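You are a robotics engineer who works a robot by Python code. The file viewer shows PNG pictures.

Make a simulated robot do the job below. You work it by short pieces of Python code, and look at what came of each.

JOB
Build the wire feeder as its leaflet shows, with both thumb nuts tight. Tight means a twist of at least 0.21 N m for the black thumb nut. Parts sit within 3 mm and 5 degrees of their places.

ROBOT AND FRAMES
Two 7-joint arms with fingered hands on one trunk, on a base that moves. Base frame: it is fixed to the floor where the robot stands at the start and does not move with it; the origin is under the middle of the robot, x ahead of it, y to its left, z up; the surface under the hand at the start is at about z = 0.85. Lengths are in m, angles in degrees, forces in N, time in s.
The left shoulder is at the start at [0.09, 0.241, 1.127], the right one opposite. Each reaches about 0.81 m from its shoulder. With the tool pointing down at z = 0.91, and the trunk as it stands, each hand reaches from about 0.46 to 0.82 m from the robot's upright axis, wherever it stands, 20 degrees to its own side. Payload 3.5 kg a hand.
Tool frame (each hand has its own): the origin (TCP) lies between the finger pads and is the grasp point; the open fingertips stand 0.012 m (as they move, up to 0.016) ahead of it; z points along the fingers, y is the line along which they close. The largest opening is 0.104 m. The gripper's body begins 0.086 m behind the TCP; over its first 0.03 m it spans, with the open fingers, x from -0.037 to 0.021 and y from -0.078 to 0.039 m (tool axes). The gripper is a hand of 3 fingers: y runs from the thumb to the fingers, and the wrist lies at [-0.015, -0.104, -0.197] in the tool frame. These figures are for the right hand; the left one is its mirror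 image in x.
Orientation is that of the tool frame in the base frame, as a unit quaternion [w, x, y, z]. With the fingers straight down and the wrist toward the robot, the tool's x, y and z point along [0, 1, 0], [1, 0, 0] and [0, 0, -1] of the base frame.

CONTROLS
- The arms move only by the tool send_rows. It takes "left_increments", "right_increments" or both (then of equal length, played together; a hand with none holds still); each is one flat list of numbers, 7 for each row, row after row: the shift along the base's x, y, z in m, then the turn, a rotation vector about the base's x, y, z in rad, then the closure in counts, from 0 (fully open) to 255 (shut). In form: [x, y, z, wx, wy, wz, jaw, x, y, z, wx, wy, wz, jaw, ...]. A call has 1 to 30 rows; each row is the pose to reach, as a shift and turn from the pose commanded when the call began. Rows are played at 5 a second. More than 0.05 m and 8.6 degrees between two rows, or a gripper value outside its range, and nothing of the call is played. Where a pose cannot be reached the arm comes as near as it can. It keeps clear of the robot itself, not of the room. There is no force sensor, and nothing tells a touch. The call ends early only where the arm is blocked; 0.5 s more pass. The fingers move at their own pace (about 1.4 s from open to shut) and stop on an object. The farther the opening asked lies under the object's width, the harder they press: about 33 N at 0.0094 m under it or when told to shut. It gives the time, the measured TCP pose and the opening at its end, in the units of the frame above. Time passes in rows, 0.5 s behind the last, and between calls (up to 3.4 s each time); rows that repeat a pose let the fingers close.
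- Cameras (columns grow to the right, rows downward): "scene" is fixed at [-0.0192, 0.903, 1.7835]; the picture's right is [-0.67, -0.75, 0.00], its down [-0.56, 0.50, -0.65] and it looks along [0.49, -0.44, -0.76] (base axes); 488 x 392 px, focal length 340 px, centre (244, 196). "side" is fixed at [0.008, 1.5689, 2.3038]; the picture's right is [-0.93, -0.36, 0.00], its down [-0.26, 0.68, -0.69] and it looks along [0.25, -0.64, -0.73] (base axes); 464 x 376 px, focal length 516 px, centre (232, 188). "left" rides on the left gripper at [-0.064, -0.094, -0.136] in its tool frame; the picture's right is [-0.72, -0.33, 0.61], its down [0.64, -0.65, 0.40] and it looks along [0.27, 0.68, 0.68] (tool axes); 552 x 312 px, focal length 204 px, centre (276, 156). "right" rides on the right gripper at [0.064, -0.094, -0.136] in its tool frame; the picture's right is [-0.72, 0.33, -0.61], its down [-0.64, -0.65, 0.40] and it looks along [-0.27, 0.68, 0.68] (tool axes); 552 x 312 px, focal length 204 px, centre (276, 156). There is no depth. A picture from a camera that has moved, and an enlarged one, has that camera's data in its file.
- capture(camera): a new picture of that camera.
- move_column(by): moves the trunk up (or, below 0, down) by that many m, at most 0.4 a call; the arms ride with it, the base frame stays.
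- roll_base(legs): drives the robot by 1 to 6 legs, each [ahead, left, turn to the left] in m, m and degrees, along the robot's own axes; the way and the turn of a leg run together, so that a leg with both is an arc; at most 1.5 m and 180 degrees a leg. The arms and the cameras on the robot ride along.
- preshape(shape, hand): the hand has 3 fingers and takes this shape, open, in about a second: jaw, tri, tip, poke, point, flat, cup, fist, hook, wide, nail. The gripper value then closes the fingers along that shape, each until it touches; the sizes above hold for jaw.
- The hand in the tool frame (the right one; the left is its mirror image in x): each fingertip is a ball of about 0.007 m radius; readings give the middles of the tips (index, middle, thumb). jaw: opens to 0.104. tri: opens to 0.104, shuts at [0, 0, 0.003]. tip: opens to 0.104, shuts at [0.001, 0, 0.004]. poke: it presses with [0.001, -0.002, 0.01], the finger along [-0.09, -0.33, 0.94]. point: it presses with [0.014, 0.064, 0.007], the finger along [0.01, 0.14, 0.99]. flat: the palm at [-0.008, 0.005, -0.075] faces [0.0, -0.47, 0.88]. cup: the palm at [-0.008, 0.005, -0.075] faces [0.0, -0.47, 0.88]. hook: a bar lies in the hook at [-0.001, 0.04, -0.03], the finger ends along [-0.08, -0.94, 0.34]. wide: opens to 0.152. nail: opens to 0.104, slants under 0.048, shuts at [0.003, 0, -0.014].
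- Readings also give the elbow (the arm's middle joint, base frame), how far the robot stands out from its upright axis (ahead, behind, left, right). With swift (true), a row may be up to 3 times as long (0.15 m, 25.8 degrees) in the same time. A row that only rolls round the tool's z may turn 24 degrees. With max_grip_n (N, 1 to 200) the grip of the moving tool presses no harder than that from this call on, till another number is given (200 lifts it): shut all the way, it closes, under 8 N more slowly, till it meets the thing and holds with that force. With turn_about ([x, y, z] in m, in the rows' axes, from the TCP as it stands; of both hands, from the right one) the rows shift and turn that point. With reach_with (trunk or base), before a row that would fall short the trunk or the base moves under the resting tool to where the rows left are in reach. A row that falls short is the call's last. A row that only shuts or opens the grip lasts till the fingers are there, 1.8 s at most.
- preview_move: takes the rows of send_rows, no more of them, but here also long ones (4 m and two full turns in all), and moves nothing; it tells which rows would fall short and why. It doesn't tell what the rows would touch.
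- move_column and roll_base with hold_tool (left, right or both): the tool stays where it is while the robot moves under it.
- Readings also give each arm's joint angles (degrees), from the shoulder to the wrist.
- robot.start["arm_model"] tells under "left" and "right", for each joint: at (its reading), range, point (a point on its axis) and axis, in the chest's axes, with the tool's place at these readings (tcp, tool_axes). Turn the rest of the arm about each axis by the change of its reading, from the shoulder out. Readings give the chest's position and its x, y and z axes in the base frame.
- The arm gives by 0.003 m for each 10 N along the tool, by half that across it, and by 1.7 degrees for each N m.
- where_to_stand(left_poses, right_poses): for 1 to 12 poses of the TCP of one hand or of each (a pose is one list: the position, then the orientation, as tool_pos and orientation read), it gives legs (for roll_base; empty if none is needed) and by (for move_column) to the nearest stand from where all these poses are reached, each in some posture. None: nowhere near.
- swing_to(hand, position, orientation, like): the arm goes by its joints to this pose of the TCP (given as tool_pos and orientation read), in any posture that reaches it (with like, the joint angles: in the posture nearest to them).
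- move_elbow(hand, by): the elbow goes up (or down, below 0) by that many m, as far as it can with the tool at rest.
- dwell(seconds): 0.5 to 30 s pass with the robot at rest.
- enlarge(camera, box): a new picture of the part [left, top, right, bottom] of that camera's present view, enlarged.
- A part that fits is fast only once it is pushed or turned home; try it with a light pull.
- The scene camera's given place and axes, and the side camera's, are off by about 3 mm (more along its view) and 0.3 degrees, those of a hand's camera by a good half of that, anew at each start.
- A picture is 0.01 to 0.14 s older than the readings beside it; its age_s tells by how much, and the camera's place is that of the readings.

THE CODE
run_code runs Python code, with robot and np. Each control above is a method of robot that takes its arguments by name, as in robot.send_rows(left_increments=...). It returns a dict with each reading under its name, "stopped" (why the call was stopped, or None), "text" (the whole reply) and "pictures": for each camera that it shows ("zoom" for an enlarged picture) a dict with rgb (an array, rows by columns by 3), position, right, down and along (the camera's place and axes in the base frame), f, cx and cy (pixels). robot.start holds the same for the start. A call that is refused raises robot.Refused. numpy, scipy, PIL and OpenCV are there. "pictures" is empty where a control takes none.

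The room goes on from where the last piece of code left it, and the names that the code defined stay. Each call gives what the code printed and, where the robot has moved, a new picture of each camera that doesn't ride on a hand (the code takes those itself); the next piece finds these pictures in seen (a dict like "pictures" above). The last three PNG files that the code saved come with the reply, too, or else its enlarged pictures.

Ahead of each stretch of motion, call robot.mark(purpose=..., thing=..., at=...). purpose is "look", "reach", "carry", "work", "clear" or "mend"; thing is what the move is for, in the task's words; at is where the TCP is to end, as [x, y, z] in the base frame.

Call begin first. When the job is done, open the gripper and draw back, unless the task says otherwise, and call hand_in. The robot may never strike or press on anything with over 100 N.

Request:
begin()

```text
The code runs in /workdir/runs/start0.
t: 0.0
left_tool_pos: [0.3592, 0.4313, 1.1091]
left_orientation: [0.0, 0.708, 0.707, -0.001]
left_width: 0.1037
left_shape: jaw
left_fingertips: [[-0.0053, 0.0583, 0.003], [0.0107, 0.0602, 0.0043], [0.0, -0.0581, 0.002]]
left_joint angles: [18.3, 76.8, 47.0, 125.1, 89.9, -109.9, 26.7]
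left_elbow: [0.1164, 0.541, 1.0829]
right_tool_pos: [0.4725, 0.0006, 1.1774]
right_orientation: [0.001, 0.707, 0.707, 0.0]
right_width: 0.1037
right_shape: jaw
right_fingertips: [[0.0059, 0.0576, 0.0033], [-0.011, 0.0591, 0.0049], [0.0001, -0.0589, 0.0026]]
right_joint angles: [122.8, 9.5, -65.5, 94.7, -104.6, 112.4, -101.0]
right_elbow: [0.3663, -0.262, 1.2508]
trunk travel left (down, up): [-0.225, 0.529]
robot x, y, heading: [0.0022, -0.002, -0.0]
stands out: [0.549, 0.24, 0.606, 0.328]
chest position: [0.0705, 0.0001, 1.1318]
chest axes: [[0.9807, 0.0, -0.1953], [0.0, 1.0, 0.0], [0.1953, 0.0, 0.9807]]
at 0 s; pictures: scene, side
```

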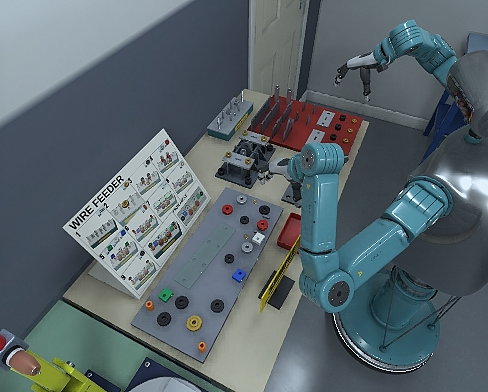

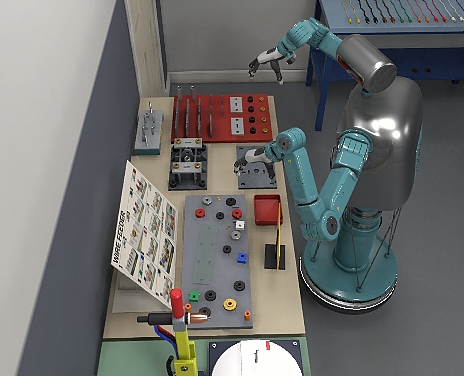

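```python
from PIL import Image
import numpy as np
print(robot.start.keys())
def sv(r,name,key='zoom'):
    p=r['pictures'][key]
    Image.fromarray(p['rgb']).save(name)
    print(name,p['rgb'].shape,p['f'],p['cx'],p['cy'])
    return p
r=robot.enlarge(camera='scene',box=[55,120,215,305])
sv(r,'a.png')
r=robot.enlarge(camera='scene',box=[125,180,290,370])
sv(r,'b.png')
r=robot.enlarge(camera='scene',box=[200,80,370,210])
sv(r,'c.png')
print(r['text'])
```

```text
dict_keys(['stopped', 'text', 't', 'left_tool_pos', 'left_orientation', 'left_width', 'left_shape', 'left_fingertips', 'left_joint angles', 'left_elbow', 'right_tool_pos', 'right_orientation', 'right_width', 'right_shape', 'right_fingertips', 'right_joint angles', 'right_elbow', 'trunk travel left (down, up)', 'robot x, y, heading', 'stands out', 'chest position', 'chest axes', 'pictures', 'arm_model'])
a.png (392, 488, 3) 719.5 475.0 161.0
b.png (392, 488, 3) 700.6 319.3 33.0
c.png (392, 488, 3) 974.8 126.3 342.4
2.87 times; it has an f, cx and cy of its own
at 0 s; pictures: a.png, b.png, c.png
```

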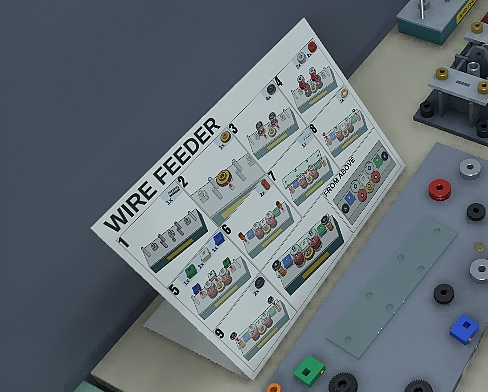

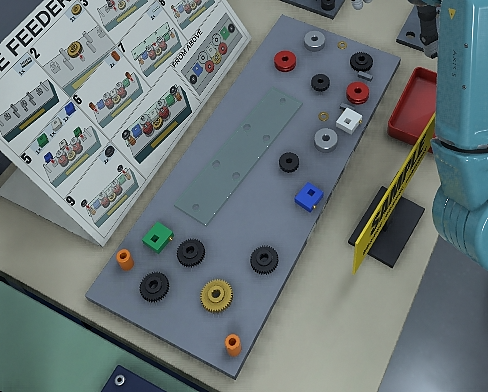

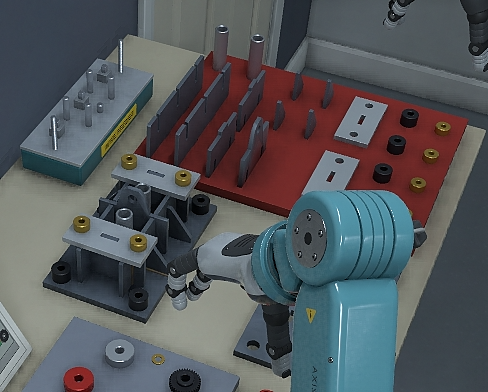

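```python
import cv2
def up(rgb,k=2):
    return cv2.resize(rgb,None,fx=k,fy=k,interpolation=cv2.INTER_CUBIC)
rl=robot.capture(camera='left'); rr=robot.capture(camera='right')
print(rl['text']); print({k:v for k,v in rl['pictures']['left'].items() if k!='rgb'})
Image.fromarray(up(rl['pictures']['left']['rgb'])).save('a.png')
Image.fromarray(up(rr['pictures']['right']['rgb'])).save('b.png')
print(robot.start['arm_model'])
```

```text
taken
{'position': array([0.2649, 0.3683, 1.2452]), 'right': array([-0.3268, -0.7182, -0.6144]), 'down': array([-0.6511,  0.6422, -0.4044]), 'along': array([ 0.685 ,  0.2679, -0.6775]), 'f': 203.7, 'cx': 276.0, 'cy': 156.0, 'age_s': 0.045}
{'left': {'at': [18.34, 76.84, 47.02, 125.07, 89.88, -109.89, 26.74], 'range': [[-66.0, 170.0], [-23.0, 147.0], [-147.0, 147.0], [2.0, 144.0], [-164.0, 164.0], [-115.0, 115.0], [-172.0, 172.0]], 'point': [[0.02, 0.1735, 0.0], [0.02, 0.2405, 0.0], [0.0265, 0.3286, -0.0196], [0.0538, 0.539, -0.0396], [0.0896, 0.5269, 0.046], [0.1474, 0.4469, 0.2075], [0.1884, 0.4468, 0.1709]], 'axis': [[0.0, -1.0, 0.0], [0.9492, 0.0, 0.3146], [-0.0716, -0.9737, 0.2162], [0.9033, -0.1553, -0.4], [-0.3051, 0.423, -0.8532], [-0.2998, -0.893, -0.3356], [-0.7461, 0.0003, 0.6658]], 'slides': [False, False, False, False, False, False, False], 'tcp': [0.2883, 0.4317, 0.0345], 'tool_axes': [[0.0002, 1.0, -0.0002], [0.9808, -0.0002, 0.1952], [0.1952, -0.0002, -0.9808]]}, 'right': {'at': [122.78, 9.46, -65.54, 94.69, -104.58, 112.36, -100.96], 'range': [[-66.0, 170.0], [-23.0, 147.0], [-147.0, 147.0], [2.0, 144.0], [-164.0, 164.0], [-115.0, 115.0], [-172.0, 172.0]], 'point': [[0.02, -0.1735, 0.0], [0.02, -0.2405, 0.0], [0.095, -0.2554, 0.0483], [0.2673, -0.2643, 0.1734], [0.2761, -0.186, 0.2239], [0.2447, -0.014, 0.2966], [0.2857, -0.0141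, 0.26]], 'axis': [[0.0, -1.0, 0.0], [0.5414, 0.0, -0.8408], [0.8293, -0.1644, 0.534], [-0.5501, -0.4083, 0.7285], [-0.1658, 0.9083, 0.384], [-0.6537, 0.1903, -0.7324], [0.7459, -0.0012, -0.666]], 'slides': [False, False, False, False, False, False, False], 'tcp': [0.3856, 0.0008, 0.1235], 'tool_axes': [[0.0011, 1.0, -0.0005], [0.9808, -0.0009, 0.1949], [0.1949, -0.0007, -0.9808]]}}
at 0 s; pictures: a.png, b.png
```

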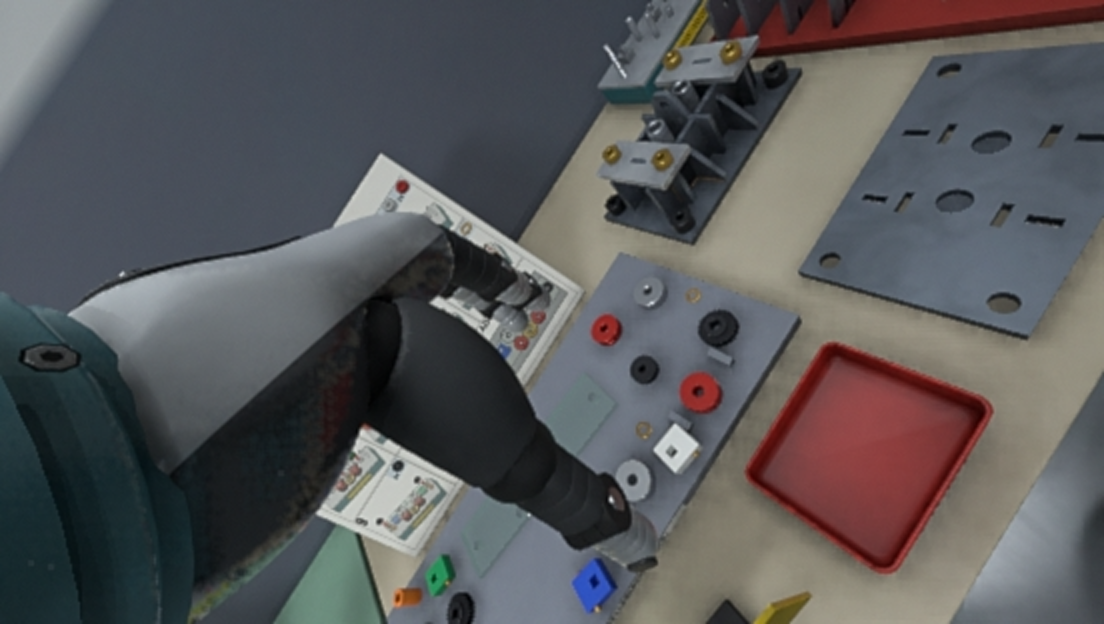

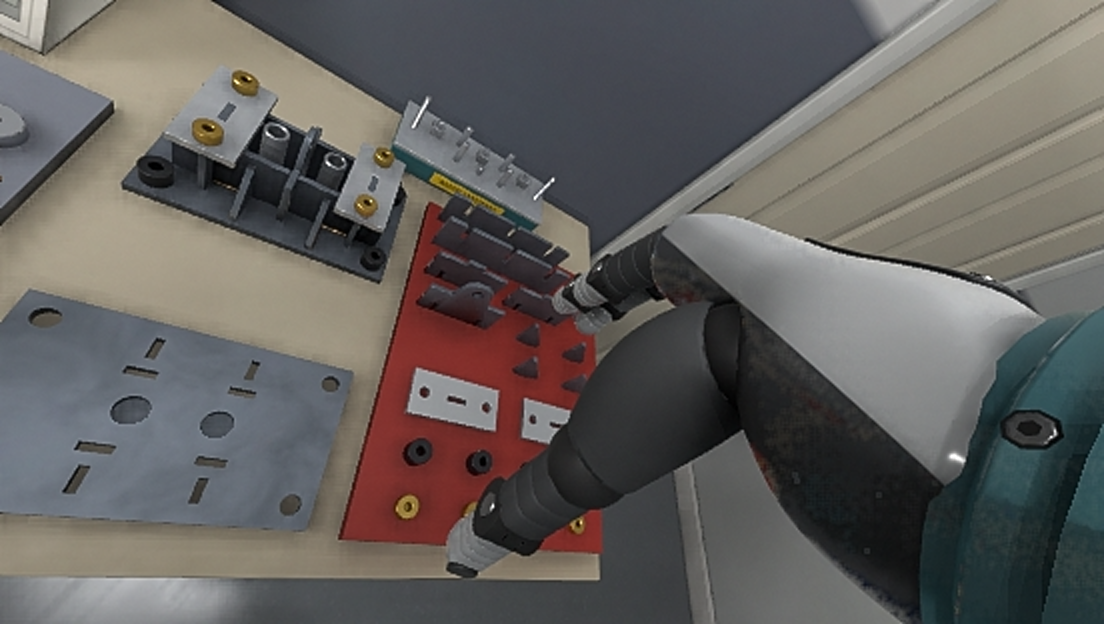

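```python
def mosaic(cam,box,k=6):
    W,H={'scene':(488,392),'side':(464,376),'left':(552,312),'right':(552,312)}[cam]
    f0={'scene':340,'side':516,'left':203.7,'right':203.7}[cam]
    base=robot.capture(camera=cam)['pictures'][cam]
    f0=base['f'];cx0=base['cx'];cy0=base['cy']
    w=W/k;h=H/k
    x0,y0,x1,y1=box
    OW=int((x1-x0)*k);OH=int((y1-y0)*k)
    out=np.zeros((OH,OW,3),np.float32);wt=np.zeros((OH,OW),np.float32)
    nx=max(1,int(np.ceil((x1-x0-4)/(w-4))));ny=max(1,int(np.ceil((y1-y0-4)/(h-4))))
    xs=np.linspace(x0,x1-w,nx) if nx>1 else [(x0+x1-w)/2]
    ys=np.linspace(y0,y1-h,ny) if ny>1 else [(y0+y1-h)/2]
    fo=f0*k;cxo=(cx0-x0)*k;cyo=(cy0-y0)*k
    for x in xs:
        for y in ys:
            x=min(max(x,0),W-w);y=min(max(y,0),H-h)
            p=robot.enlarge(camera=cam,box=[float(x),float(y),float(x+w),float(y+h)])['pictures']['zoom']
            s=fo/p['f']
            # pixel-centre convention
            M=np.array([[s,0,cxo-s*p['cx']+0.5*s-0.5],[0,s,cyo-s*p['cy']+0.5*s-0.5]])
            im=cv2.warpAffine(p['rgb'].astype(np.float32),M,(OW,OH),flags=cv2.INTER_CUBIC)
            m=np.zeros(p['rgb'].shape[:2],np.float32);m[2:-2,2:-2]=1
            m=cv2.warpAffine(m,M,(OW,OH),flags=cv2.INTER_NEAREST)
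            out+=im*m[...,None];wt+=m
    out=np.clip(out/np.maximum(wt,1e-6)[...,None],0,255).astype(np.uint8)
    d=dict(base);d.update(rgb=out,f=fo,cx=cxo,cy=cyo)
    return d
LF=mosaic('scene',[58,124,214,304])
Image.fromarray(LF['rgb']).save('a.png')
print(LF['rgb'].shape)
```

```text
(1080, 936, 3)
at 0 s; pictures: a.png
```

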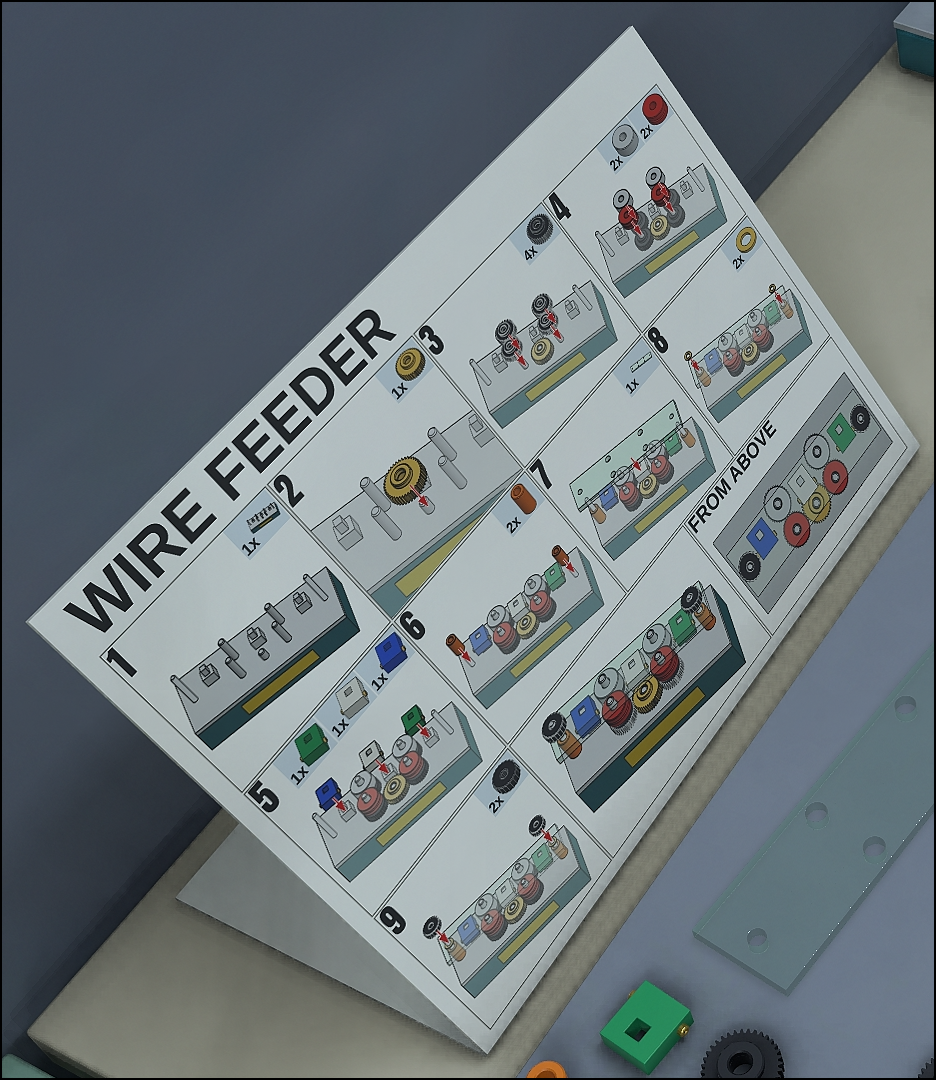

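```python
src=np.float32([[26,622],[632,26],[919,450],[488,1054]])
Wd,Hd=2100,1500
Hm=cv2.getPerspectiveTransform(src,np.float32([[0,0],[Wd,0],[Wd,Hd],[0,Hd]]))
R=cv2.warpPerspective(LF['rgb'],Hm,(Wd,Hd),flags=cv2.INTER_CUBIC)
Image.fromarray(R[200:1500,0:1100]).save('a.png')
Image.fromarray(R[200:1500,1000:2100]).save('b.png')
```

```text
at 0 s; pictures: a.png, b.png
```

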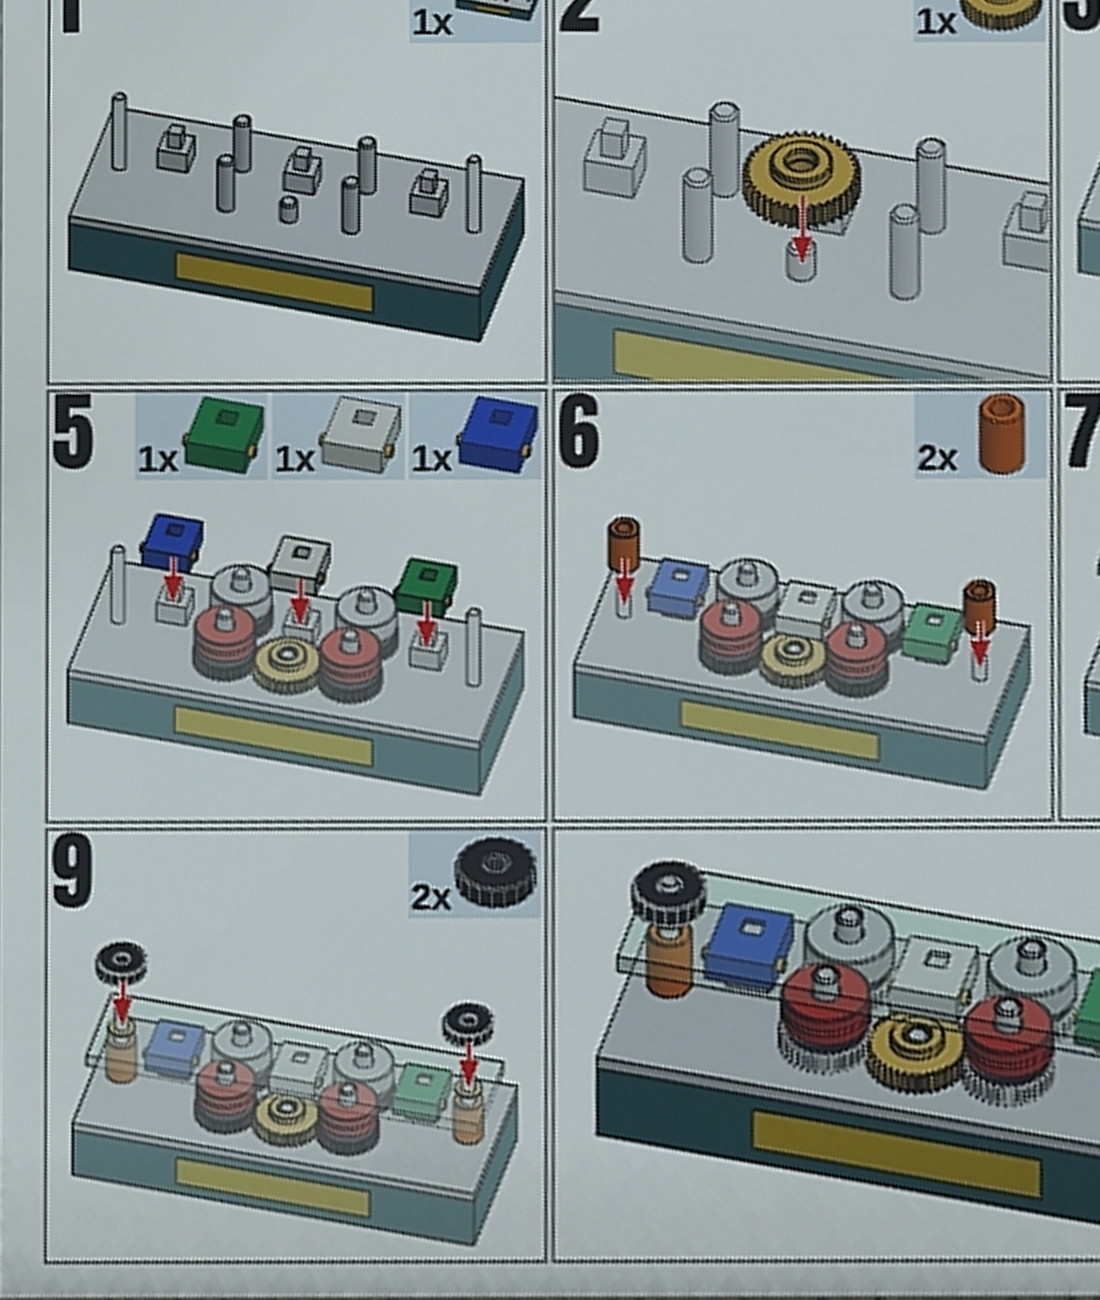

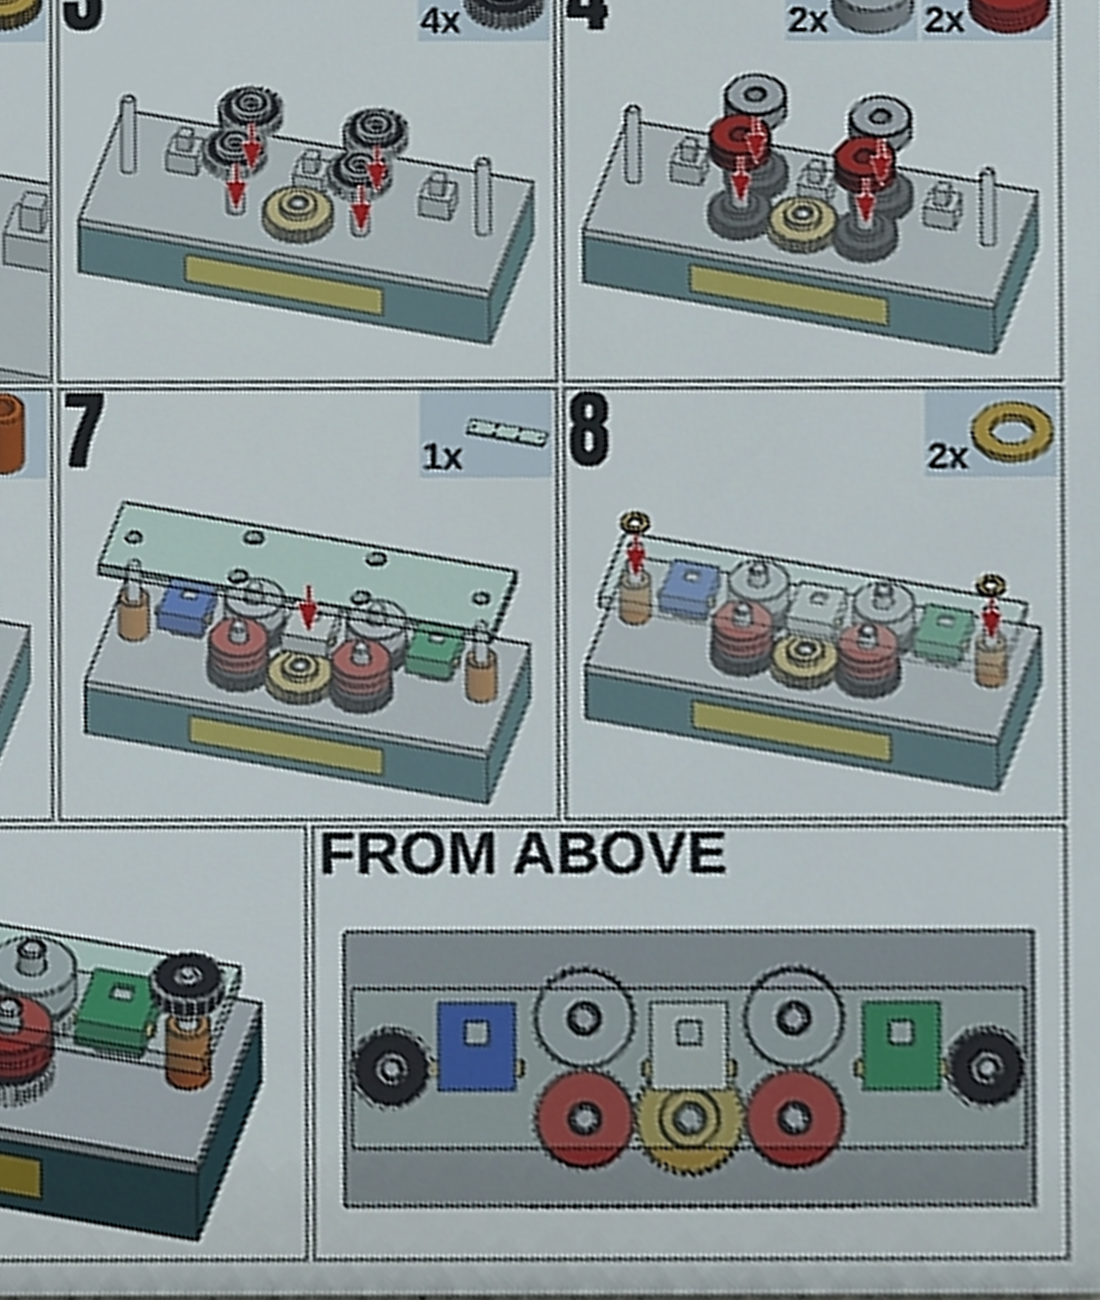

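```python
T1=mosaic('scene',[126,184,290,368])
Image.fromarray(T1['rgb']).save('a.png')
B1=mosaic('scene',[195,82,276,147])
Image.fromarray(up(B1['rgb'],2)).save('b.png')
B2=mosaic('side',[115,98,192,160])
Image.fromarray(up(B2['rgb'],2)).save('c.png')
for d in (T1,B1,B2): print({k:v for k,v in d.items() if k!='rgb'})
```

```text
{'position': array([-0.0192,  0.903 ,  1.7835]), 'right': array([-0.6667, -0.7453,  0.    ]), 'down': array([-0.5638,  0.5044, -0.6539]), 'along': array([ 0.4874, -0.436 , -0.7565]), 'f': 2037.6000000000001, 'cx': 708.0, 'cy': 72.0, 'age_s': 0.125}
{'position': array([-0.0192,  0.903 ,  1.7835]), 'right': array([-0.6667, -0.7453,  0.    ]), 'down': array([-0.5638,  0.5044, -0.6539]), 'along': array([ 0.4874, -0.436 , -0.7565]), 'f': 2037.6000000000001, 'cx': 294.0, 'cy': 684.0, 'age_s': 0.125}
{'position': array([0.008 , 1.5689, 2.3038]), 'right': array([-0.9336, -0.3582,  0.    ]), 'down': array([-0.2605,  0.6788, -0.6866]), 'along': array([ 0.246, -0.641, -0.727]), 'f': 3099.0, 'cx': 702.0, 'cy': 540.0, 'age_s': 0.096}
at 0 s; pictures: a.png, b.png, c.png
```

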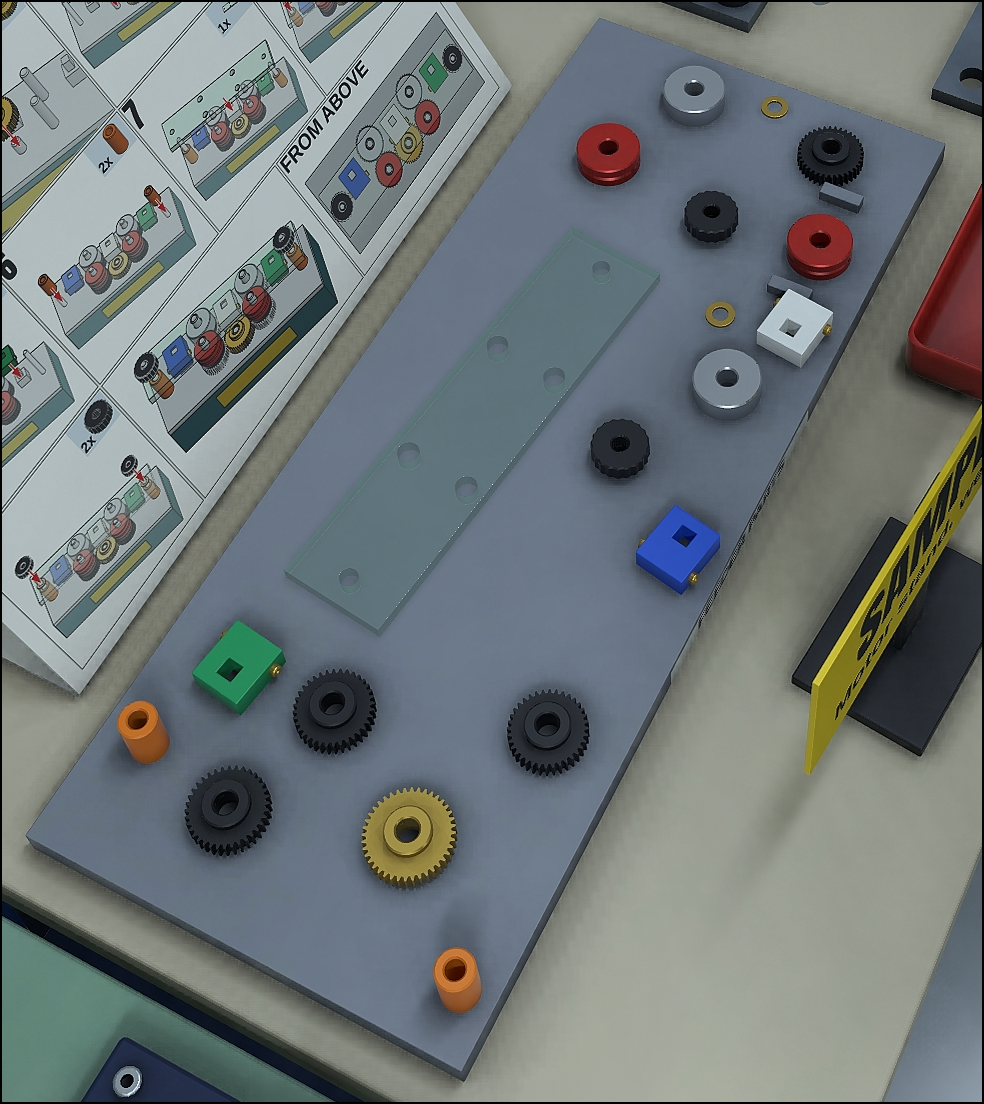

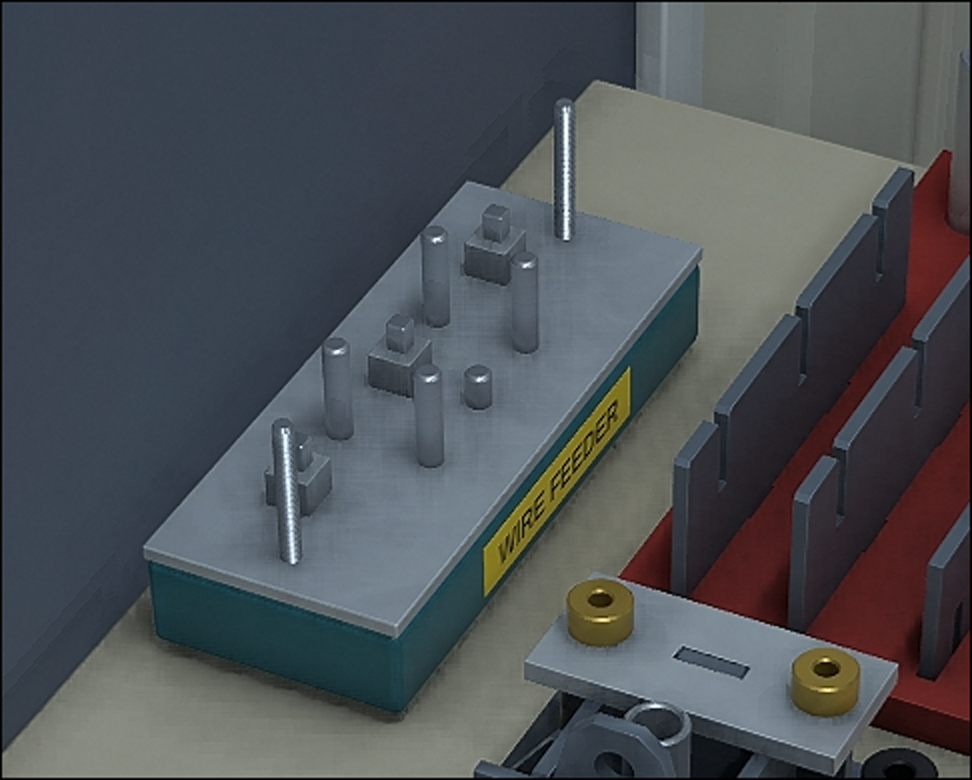

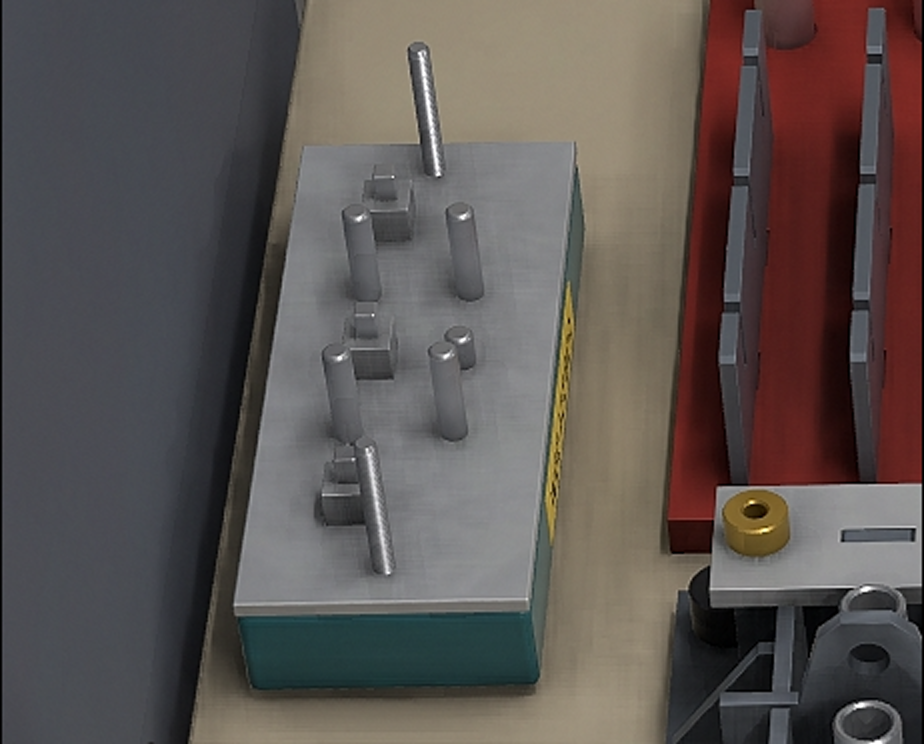

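```python
T2=mosaic('side',[170,188,295,335])
Image.fromarray(T2['rgb']).save('a.png')
M2=mosaic('side',[125,85,290,200])
Image.fromarray(M2['rgb']).save('b.png')
M1=mosaic('scene',[200,80,372,240])
Image.fromarray(M1['rgb']).save('c.png')
```

```text
at 0 s; pictures: a.png, b.png, c.png
```

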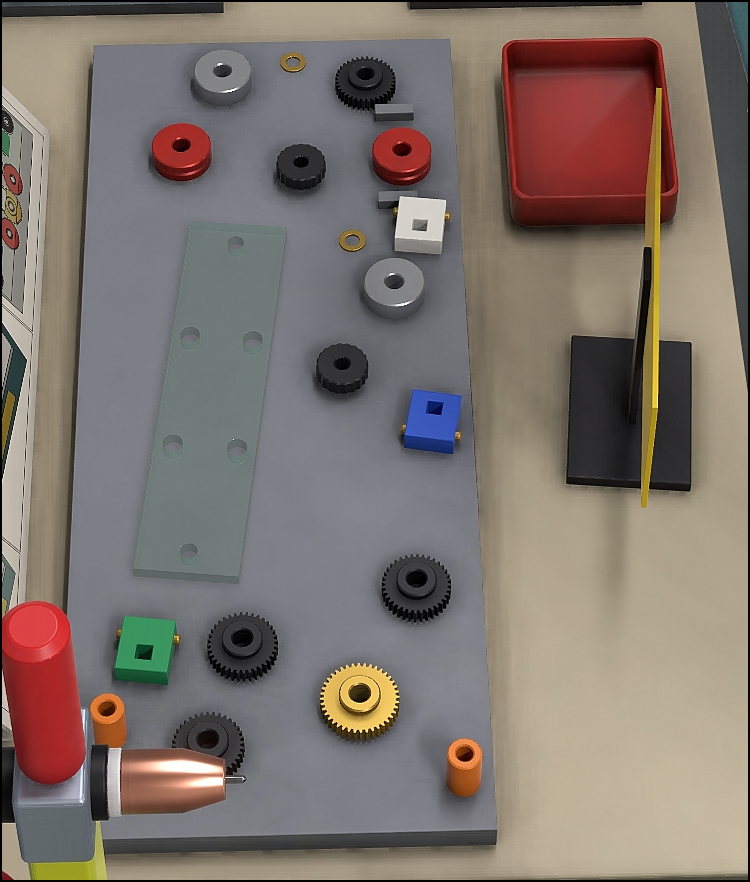

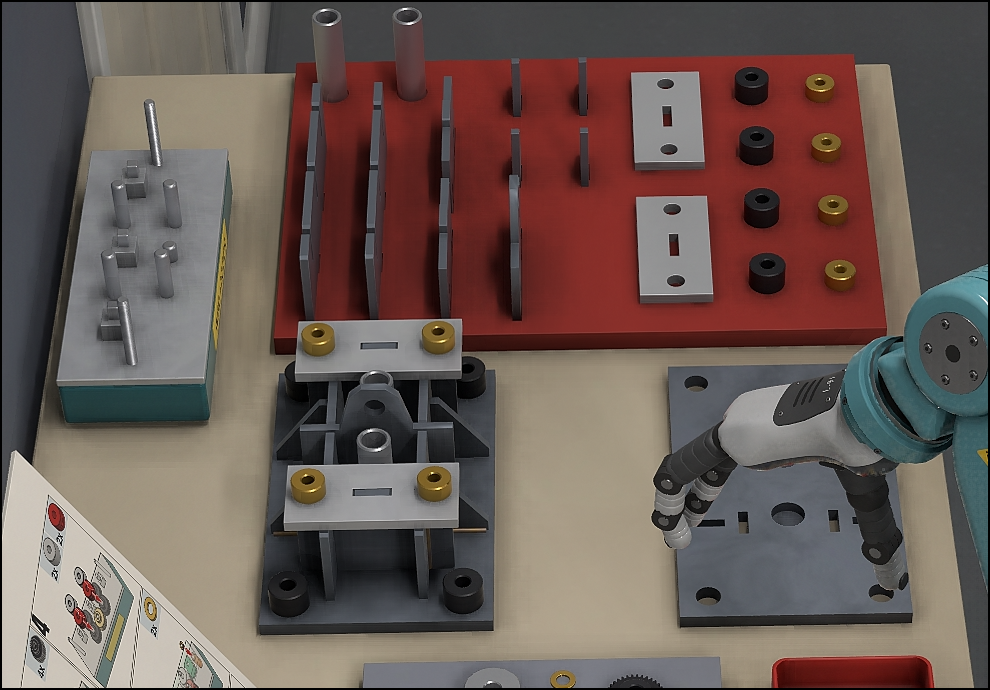

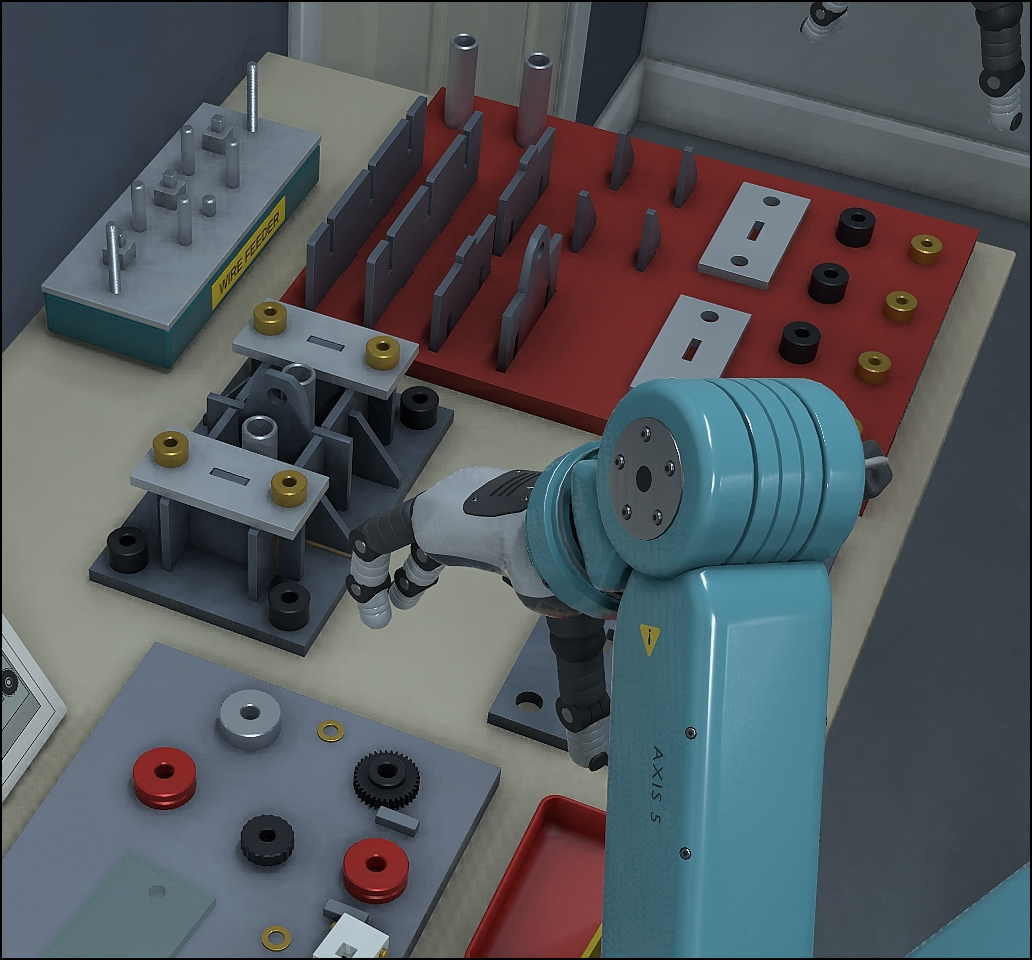

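```python
np.set_printoptions(precision=4,suppress=True,linewidth=160)
def ray(c,u,v,k=1):
    d=np.array(c['along'])+np.array(c['right'])*((u+0.5)/k-c['cx'])/c['f']+np.array(c['down'])*((v+0.5)/k-c['cy'])/c['f']
    return np.array(c['position']),d/np.linalg.norm(d)
def proj(c,P,k=1):
    P=np.asarray(P,float)-np.array(c['position'])
    z=P@np.array(c['along'])
    return np.stack([(c['cx']+c['f']*(P@np.array(c['right']))/z)*k-0.5,(c['cy']+c['f']*(P@np.array(c['down']))/z)*k-0.5],-1)
def tri(*rays):
    A=np.zeros((3,3));b=np.zeros(3)
    for o,d in rays:
        M=np.eye(3)-np.outer(d,d);A+=M;b+=M@o
    P=np.linalg.solve(A,b)
    return P,[float(np.linalg.norm(np.cross(P-o,d))) for o,d in rays]
def onz(r,z):
    o,d=r;return o+d*(z-o[2])/d[2]
tp={'grey1':((693,88),(223,70)),'wash1':((774,106),(293,62)),'gear1':((831,146),(366,73)),'red1':((608,147),(181,145)),
'nut1':((711,211),(301,162)),'red2':((819,239),(402,149)),'wash2':((720,314),(352,240)),'white':((790,328),(420,225)),
'grey2':((727,377),(394,281)),'nut2':((620,443),(342,364)),'blue':((684,536),(435,408)),'green':((230,670),(145,652)),
'gear2':((332,704),(242,637)),'gear3':((547,724),(416,578)),'gear4':((226,803),(207,738)),'gold':((408,830),(359,692)),
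'sp1':((137,719),(107,708)),'sp2':((455,969),(464,753)),
'h1':((601,269),(236,244)),'h2':((497,346),(190,336)),'h3':((554,377),(253,340)),'h4':((408,453),(172,445)),'h5':((467,487),(237,448)),'h6':((348,577),(189,551)),
'trayA':((600,18),(94,45)),'trayB':((944,145),(450,39)),'trayC':((463,1068),(496,830))}
TP={}
for k,(a,b) in tp.items():
    P,e=tri(ray(T1,*a),ray(T2,*b));TP[k]=P;print(k,P,np.round(e,4))
bp={'cFL':((143,547),(234,604)),'cNL':((397,629),(528,600)),'cNR':((702,247),(575,142)),'cFR':((468,181),(303,146)),
'studL':((282,423),(365,442)),'studR':((565,103),(418,47)),'pFL':((336,344),(336,351)),'pNL':((427,371),(441,348)),'pFR':((434,232),(355,211)),'pNR':((524,258),(459,208)),'pC':((478,371),(459,332)),
'sqC':((400,319),(365,308)),'sqR':((496,210),(384,170)),'studLb':((291,558),(384,568)),'studRb':((566,236),(434,172)),'botNL':((403,712),(537,682))}
BP={}
for k,(a,b) in bp.items():
    P,e=tri(ray(B1,*a,2),ray(B2,*b,2));BP[k]=P;print(k,P,np.round(e,4))
```

```text
grey1 [0.5561 0.3998 0.8804] [0.0028 0.0028]
wash1 [0.5238 0.3651 0.8651] [0.003 0.003]
gear1 [0.4736 0.3679 0.8772] [0.0026 0.0026]
red1 [0.5572 0.4633 0.8776] [0.0027 0.0027]
nut1 [0.4842 0.4499 0.8777] [0.0028 0.0028]
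red2 [0.431  0.418  0.8769] [0.0026 0.0026]
wash2 [0.4376 0.485  0.8634] [0.0023 0.0023]
white [0.4007 0.4682 0.8744] [0.0022 0.0022]
grey2 [0.4    0.5139 0.8753] [0.0022 0.0022]
nut2 [0.4065 0.5812 0.8762] [0.0025 0.0025]
blue [0.3463 0.5909 0.8753] [0.0021 0.0021]
green [0.4341 0.7961 0.8793] [0.0023 0.0023]
gear2 [0.3893 0.7698 0.8793] [0.0017 0.0017]
gear3 [0.3165 0.7012 0.8768] [0.0016 0.0016]
gear4 [0.383  0.8317 0.8789] [0.0016 0.0016]
gold [0.3196 0.7779 0.8777] [0.0014 0.0014]
sp1 [0.4342 0.8422 0.8955] [0.0023 0.0023]
sp2 [0.2538 0.7998 0.8923] [0.0015 0.0015]
h1 [0.4989 0.5173 0.8704] [0.0027 0.0027]
h2 [0.4971 0.5903 0.8711] [0.0026 0.0026]
h3 [0.4622 0.5797 0.8708] [0.0026 0.0026]
h4 [0.4768 0.6634 0.8701] [0.0026 0.0026]
h5 [0.4417 0.6526 0.8701] [0.0022 0.0022]
h6 [0.4391 0.7265 0.8734] [0.0024 0.0024]
trayA [0.6468 0.3954 0.8634] [0.0028 0.0028]
trayB [0.439  0.3094 0.862 ] [0.0024 0.0024]
trayC [0.2294 0.8178 0.8598] [0.0017 0.0017]
cFL [0.9333 0.2593 0.8966] [0.0034 0.0034]
cNL [0.8427 0.2202 0.8944] [0.0031 0.0031]
cNR [ 0.9369 -0.0083  0.8962] [0.0037 0.0037]
cFR [1.0289 0.0288 0.8959] [0.0039 0.0039]
studL [0.8933 0.2256 0.9538] [0.0035 0.0035]
studR [0.9759 0.0259 0.953 ] [0.0039 0.0039]
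pFL [0.9375 0.1671 0.9344] [0.0038 0.0038]
pNL [0.9045 0.1532 0.9344] [0.0035 0.0035]
pFR [0.9664 0.0975 0.9348] [0.0037 0.0037]
pNR [0.9328 0.0836 0.9349] [0.0033 0.0033]
pC [0.918  0.1188 0.9108] [0.0036 0.0036]
sqC [0.9471 0.1305 0.9226] [0.004 0.004]
sqR [0.9762 0.0597 0.9225] [0.0038 0.0038]
studLb [0.8947 0.2245 0.8962] [0.0034 0.0034]
studRb [0.9786 0.0232 0.894 ] [0.0038 0.0038]
botNL [0.8457 0.2169 0.8535] [0.0036 0.0036]
at 0 s; pictures: none, as the robot has not moved
```

```python
A=mosaic('side',[255,70,440,376],k=3)
Image.fromarray(A['rgb']).save('a.png')
Bm=mosaic('scene',[230,100,488,392],k=3)
Image.fromarray(Bm['rgb']).save('b.png')
C=mosaic('right',[200,90,400,300],k=5)
Image.fromarray(C['rgb']).save('c.png')
```

```text
at 0 s; pictures: a.png, b.png, c.png
```

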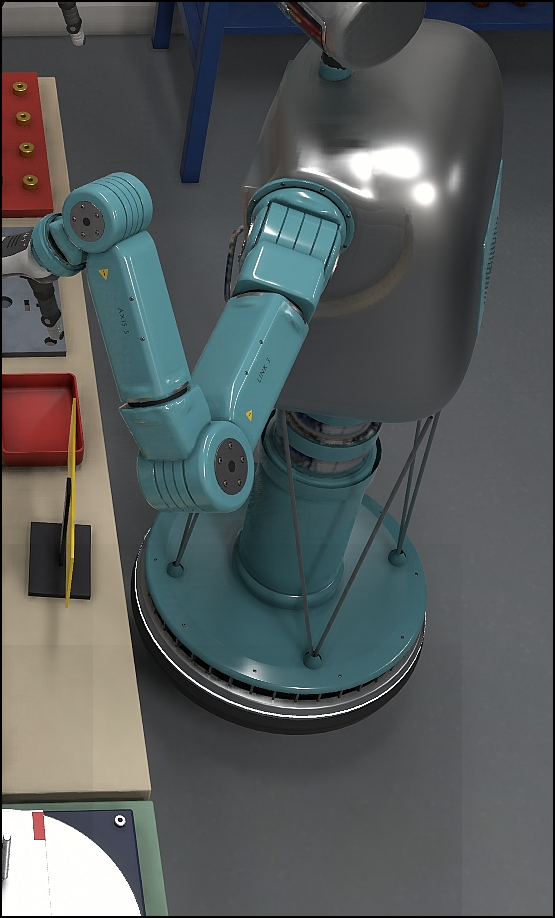

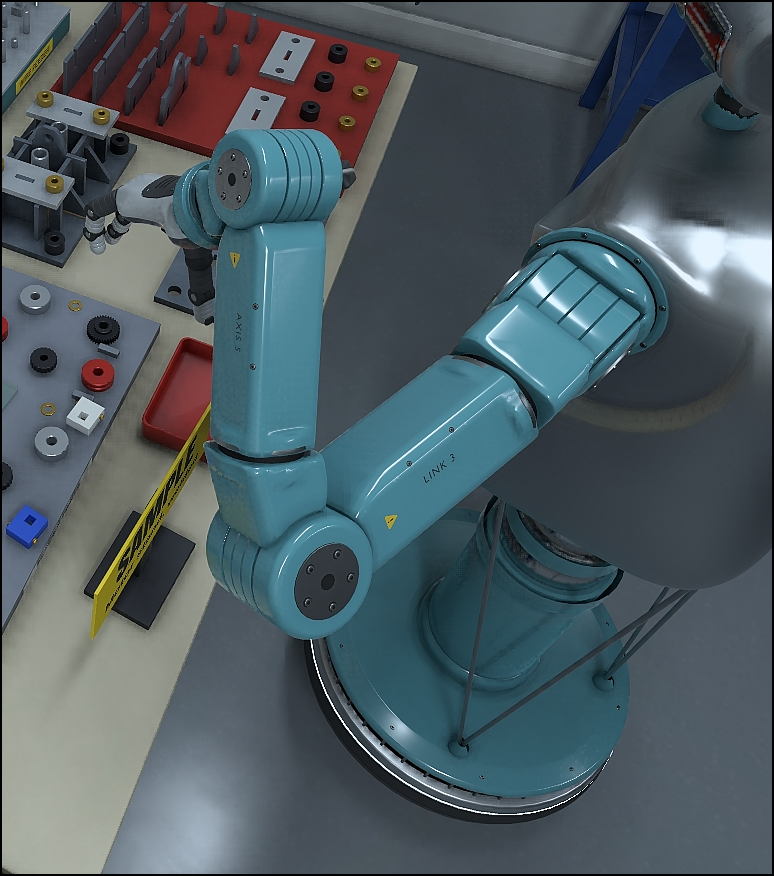

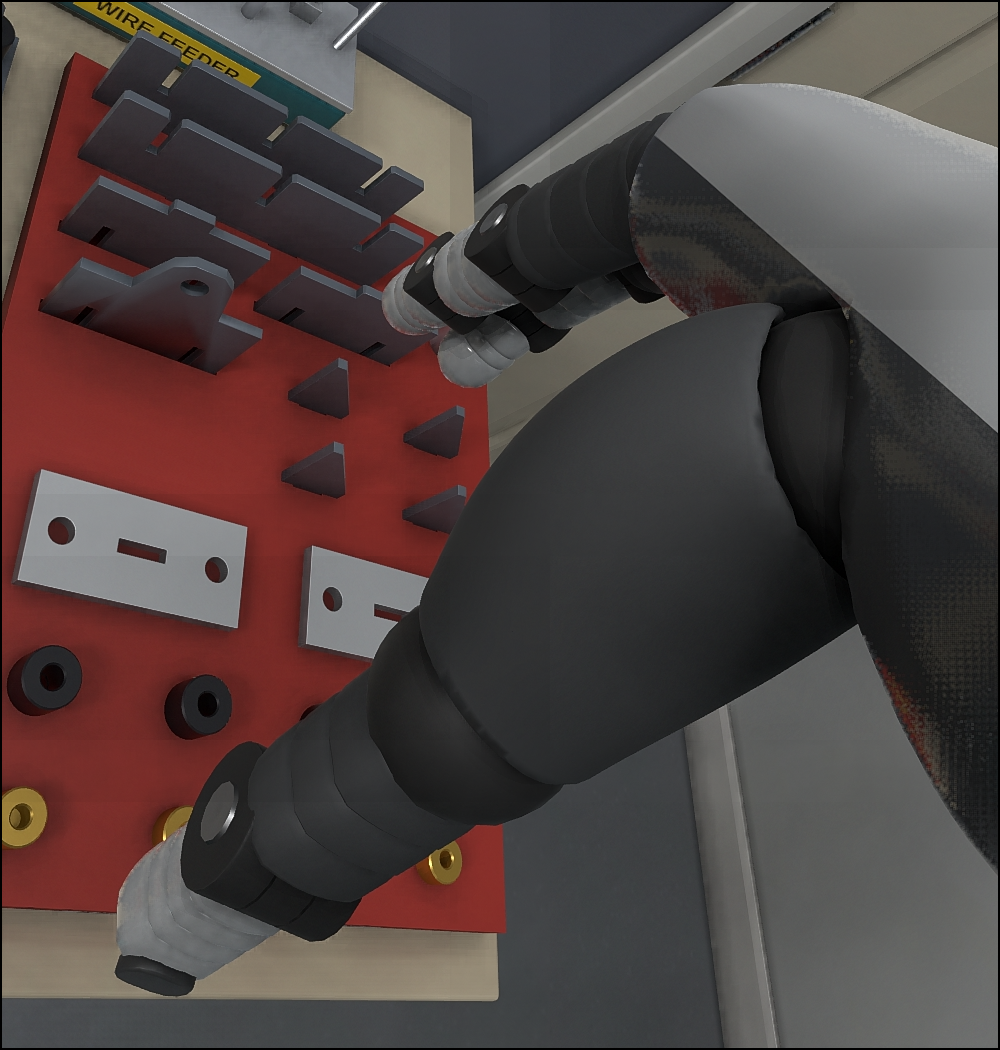

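```python
from scipy.spatial.transform import Rotation as Rot
th=np.radians(22.4)
ea=np.array([np.cos(th),np.sin(th),0]);eb=np.array([-np.sin(th),np.cos(th),0]);ez=np.array([0,0,1.])
def toT(P): P=np.asarray(P);return np.stack([P@ea,P@eb,P@ez],-1)
def frT(a,b,z): return a*ea+b*eb+z*ez
for k in TP: print(k,toT(TP[k]))
for k in BP: print(k,toT(BP[k]))
print('table NR',toT(onz(ray(Bm,417,66),0.85)),toT(onz(ray(A,54,77),0.85)),'edge',toT(onz(ray(Bm,104,870),0.85)),toT(onz(ray(A,149,797),0.85)))
print('table far R',toT(onz(ray(M1,268,52),0.85)),toT(onz(ray(M2,92,76),0.85)))
print('sign',toT(tri(ray(T1,815,680),ray(T2,655,405))[0]),toT(tri(ray(T1,810,772),ray(T2,645,505))[0]))
print('leaf top R',toT(tri(ray(LF,632,26),ray(M2,14,453))[0]),'leaf bottom R',toT(onz(ray(LF,919,450),0.85)),'bottom L',toT(onz(ray(LF,488,1054),0.85)))
print('sample nut',toT(tri(ray(M1,268,314),ray(M2,316,334))[0]),toT(tri(ray(M1,170,443),ray(M2,307,480))[0]),toT(tri(ray(M1,381,348),ray(M2,436,332))[0]))
print('tubes',toT(tri(ray(M1,463,41),ray(M2,327,17))[0]),'rib',toT(tri(ray(M1,422,98),ray(M2,316,85))[0]),toT(tri(ray(M1,312,240),ray(M2,305,235))[0]))
print('blue leg',toT(onz(ray(A,190,180),0)),toT(onz(ray(A,160,48),0)))
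def Rdown(yaw):
    # tool z down; tool y (thumb->fingers) points along the base heading yaw (deg)
    y=np.array([np.cos(np.radians(yaw)),np.sin(np.radians(yaw)),0]);z=-ez;x=np.cross(y,z)
    return np.stack([x,y,z],1)
def quat(R):
    q=Rot.from_matrix(R).as_quat();return [float(q[3]),float(q[0]),float(q[1]),float(q[2])]
def q2R(q): return Rot.from_quat([q[1],q[2],q[3],q[0]]).as_matrix()
def pose(p,R): return [float(x) for x in p]+quat(R)
print(robot.where_to_stand(right_poses=[pose([0.92,0.12,0.91],Rdown(22.4))])['text'])
print(robot.where_to_stand(left_poses=[pose([0.92,0.12,0.91],Rdown(22.4))])['text'])
print(robot.where_to_stand(left_poses=[pose([0.92,0.12,0.91],Rdown(0)),pose([0.32,0.78,0.875],Rdown(50))])['text'])
print(robot.where_to_stand(right_poses=[pose([0.92,0.12,0.91],Rdown(22.4)),pose([0.32,0.78,0.875],Rdown(80))])['text'])
```

```text
grey1 [0.6665 0.1577 0.8804]
wash1 [0.6234 0.138  0.8651]
gear1 [0.578  0.1597 0.8772]
red1 [0.6917 0.216  0.8776]
nut1 [0.6191 0.2315 0.8777]
red2 [0.5578 0.2222 0.8769]
wash2 [0.5894 0.2817 0.8634]
white [0.5489 0.2802 0.8744]
grey2 [0.5657 0.3227 0.8753]
nut2 [0.5973 0.3825 0.8762]
blue [0.5454 0.4143 0.8753]
green [0.7047 0.5706 0.8793]
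gear2 [0.6533 0.5634 0.8793]
gear3 [0.5598 0.5276 0.8768]
gear4 [0.6711 0.623  0.8789]
gold [0.5919 0.5974 0.8777]
sp1 [0.7223 0.6132 0.8955]
sp2 [0.5395 0.6428 0.8923]
h1 [0.6584 0.2881 0.8704]
h2 [0.6845 0.3563 0.8711]
h3 [0.6482 0.3598 0.8708]
h4 [0.6936 0.4316 0.8701]
h5 [0.657  0.435  0.8701]
h6 [0.6828 0.5044 0.8734]
trayA [0.7487 0.1191 0.8634]
trayB [0.5238 0.1188 0.862 ]
trayC [0.5237 0.6686 0.8598]
cFL [ 0.9616 -0.1159  0.8966]
cNL [ 0.863  -0.1175  0.8944]
cNR [ 0.8631 -0.3647  0.8962]
cFR [ 0.9623 -0.3654  0.8959]
studL [ 0.9119 -0.1318  0.9538]
studR [ 0.9122 -0.3479  0.953 ]
pFL [ 0.9305 -0.2028  0.9344]
pNL [ 0.8946 -0.203   0.9344]
pFR [ 0.9307 -0.2781  0.9348]
pNR [ 0.8943 -0.2782  0.9349]
pC [ 0.894  -0.24    0.9108]
sqC [ 0.9253 -0.2403  0.9226]
sqR [ 0.9253 -0.3168  0.9225]
studLb [ 0.9127 -0.1333  0.8962]
studRb [ 0.9136 -0.3515  0.894 ]
botNL [ 0.8646 -0.1217  0.8535]
table NR [ 0.3631 -0.5212  0.85  ] [ 0.3655 -0.5105  0.85  ] edge [0.3603 0.6555 0.85  ] [0.3649 0.6999 0.85  ]
table far R [ 0.9822 -0.524   0.85  ] [ 0.982 -0.511  0.85 ]
sign [0.4382 0.5104 1.0066] [0.437  0.5097 0.9145]
leaf top R [0.9239 0.186  1.1161] leaf bottom R [0.7773 0.1802 0.85  ] bottom L [0.7766 0.6013 0.85  ]
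sample nut [ 0.7833 -0.1087  0.9393] [0.7827 0.0304 0.9397] [ 0.7039 -0.1107  0.9378]
tubes [ 0.791  -0.4617  0.9414] rib [ 0.7976 -0.4001  0.9259] [ 0.7959 -0.2082  0.9343]
blue leg [-0.0547 -1.2586  0.    ] [-0.0505 -1.7691  0.    ]
legs: [[0.225, 0.15, 0.0], [0.0, 0.0, 30.0]]
by: 0.1
legs: [[0.225, -0.075, 0.0], [0.0, 0.0, -15.0]]
by: 0.0
legs: [[0.15, 0.075, 0.0], [0.0, 0.0, -30.0]]
by: 0.0
legs: [[0.15, 0.15, 0.0], [0.0, 0.0, 90.0]]
by: 0.0
at 0 s; pictures: scene, side
```

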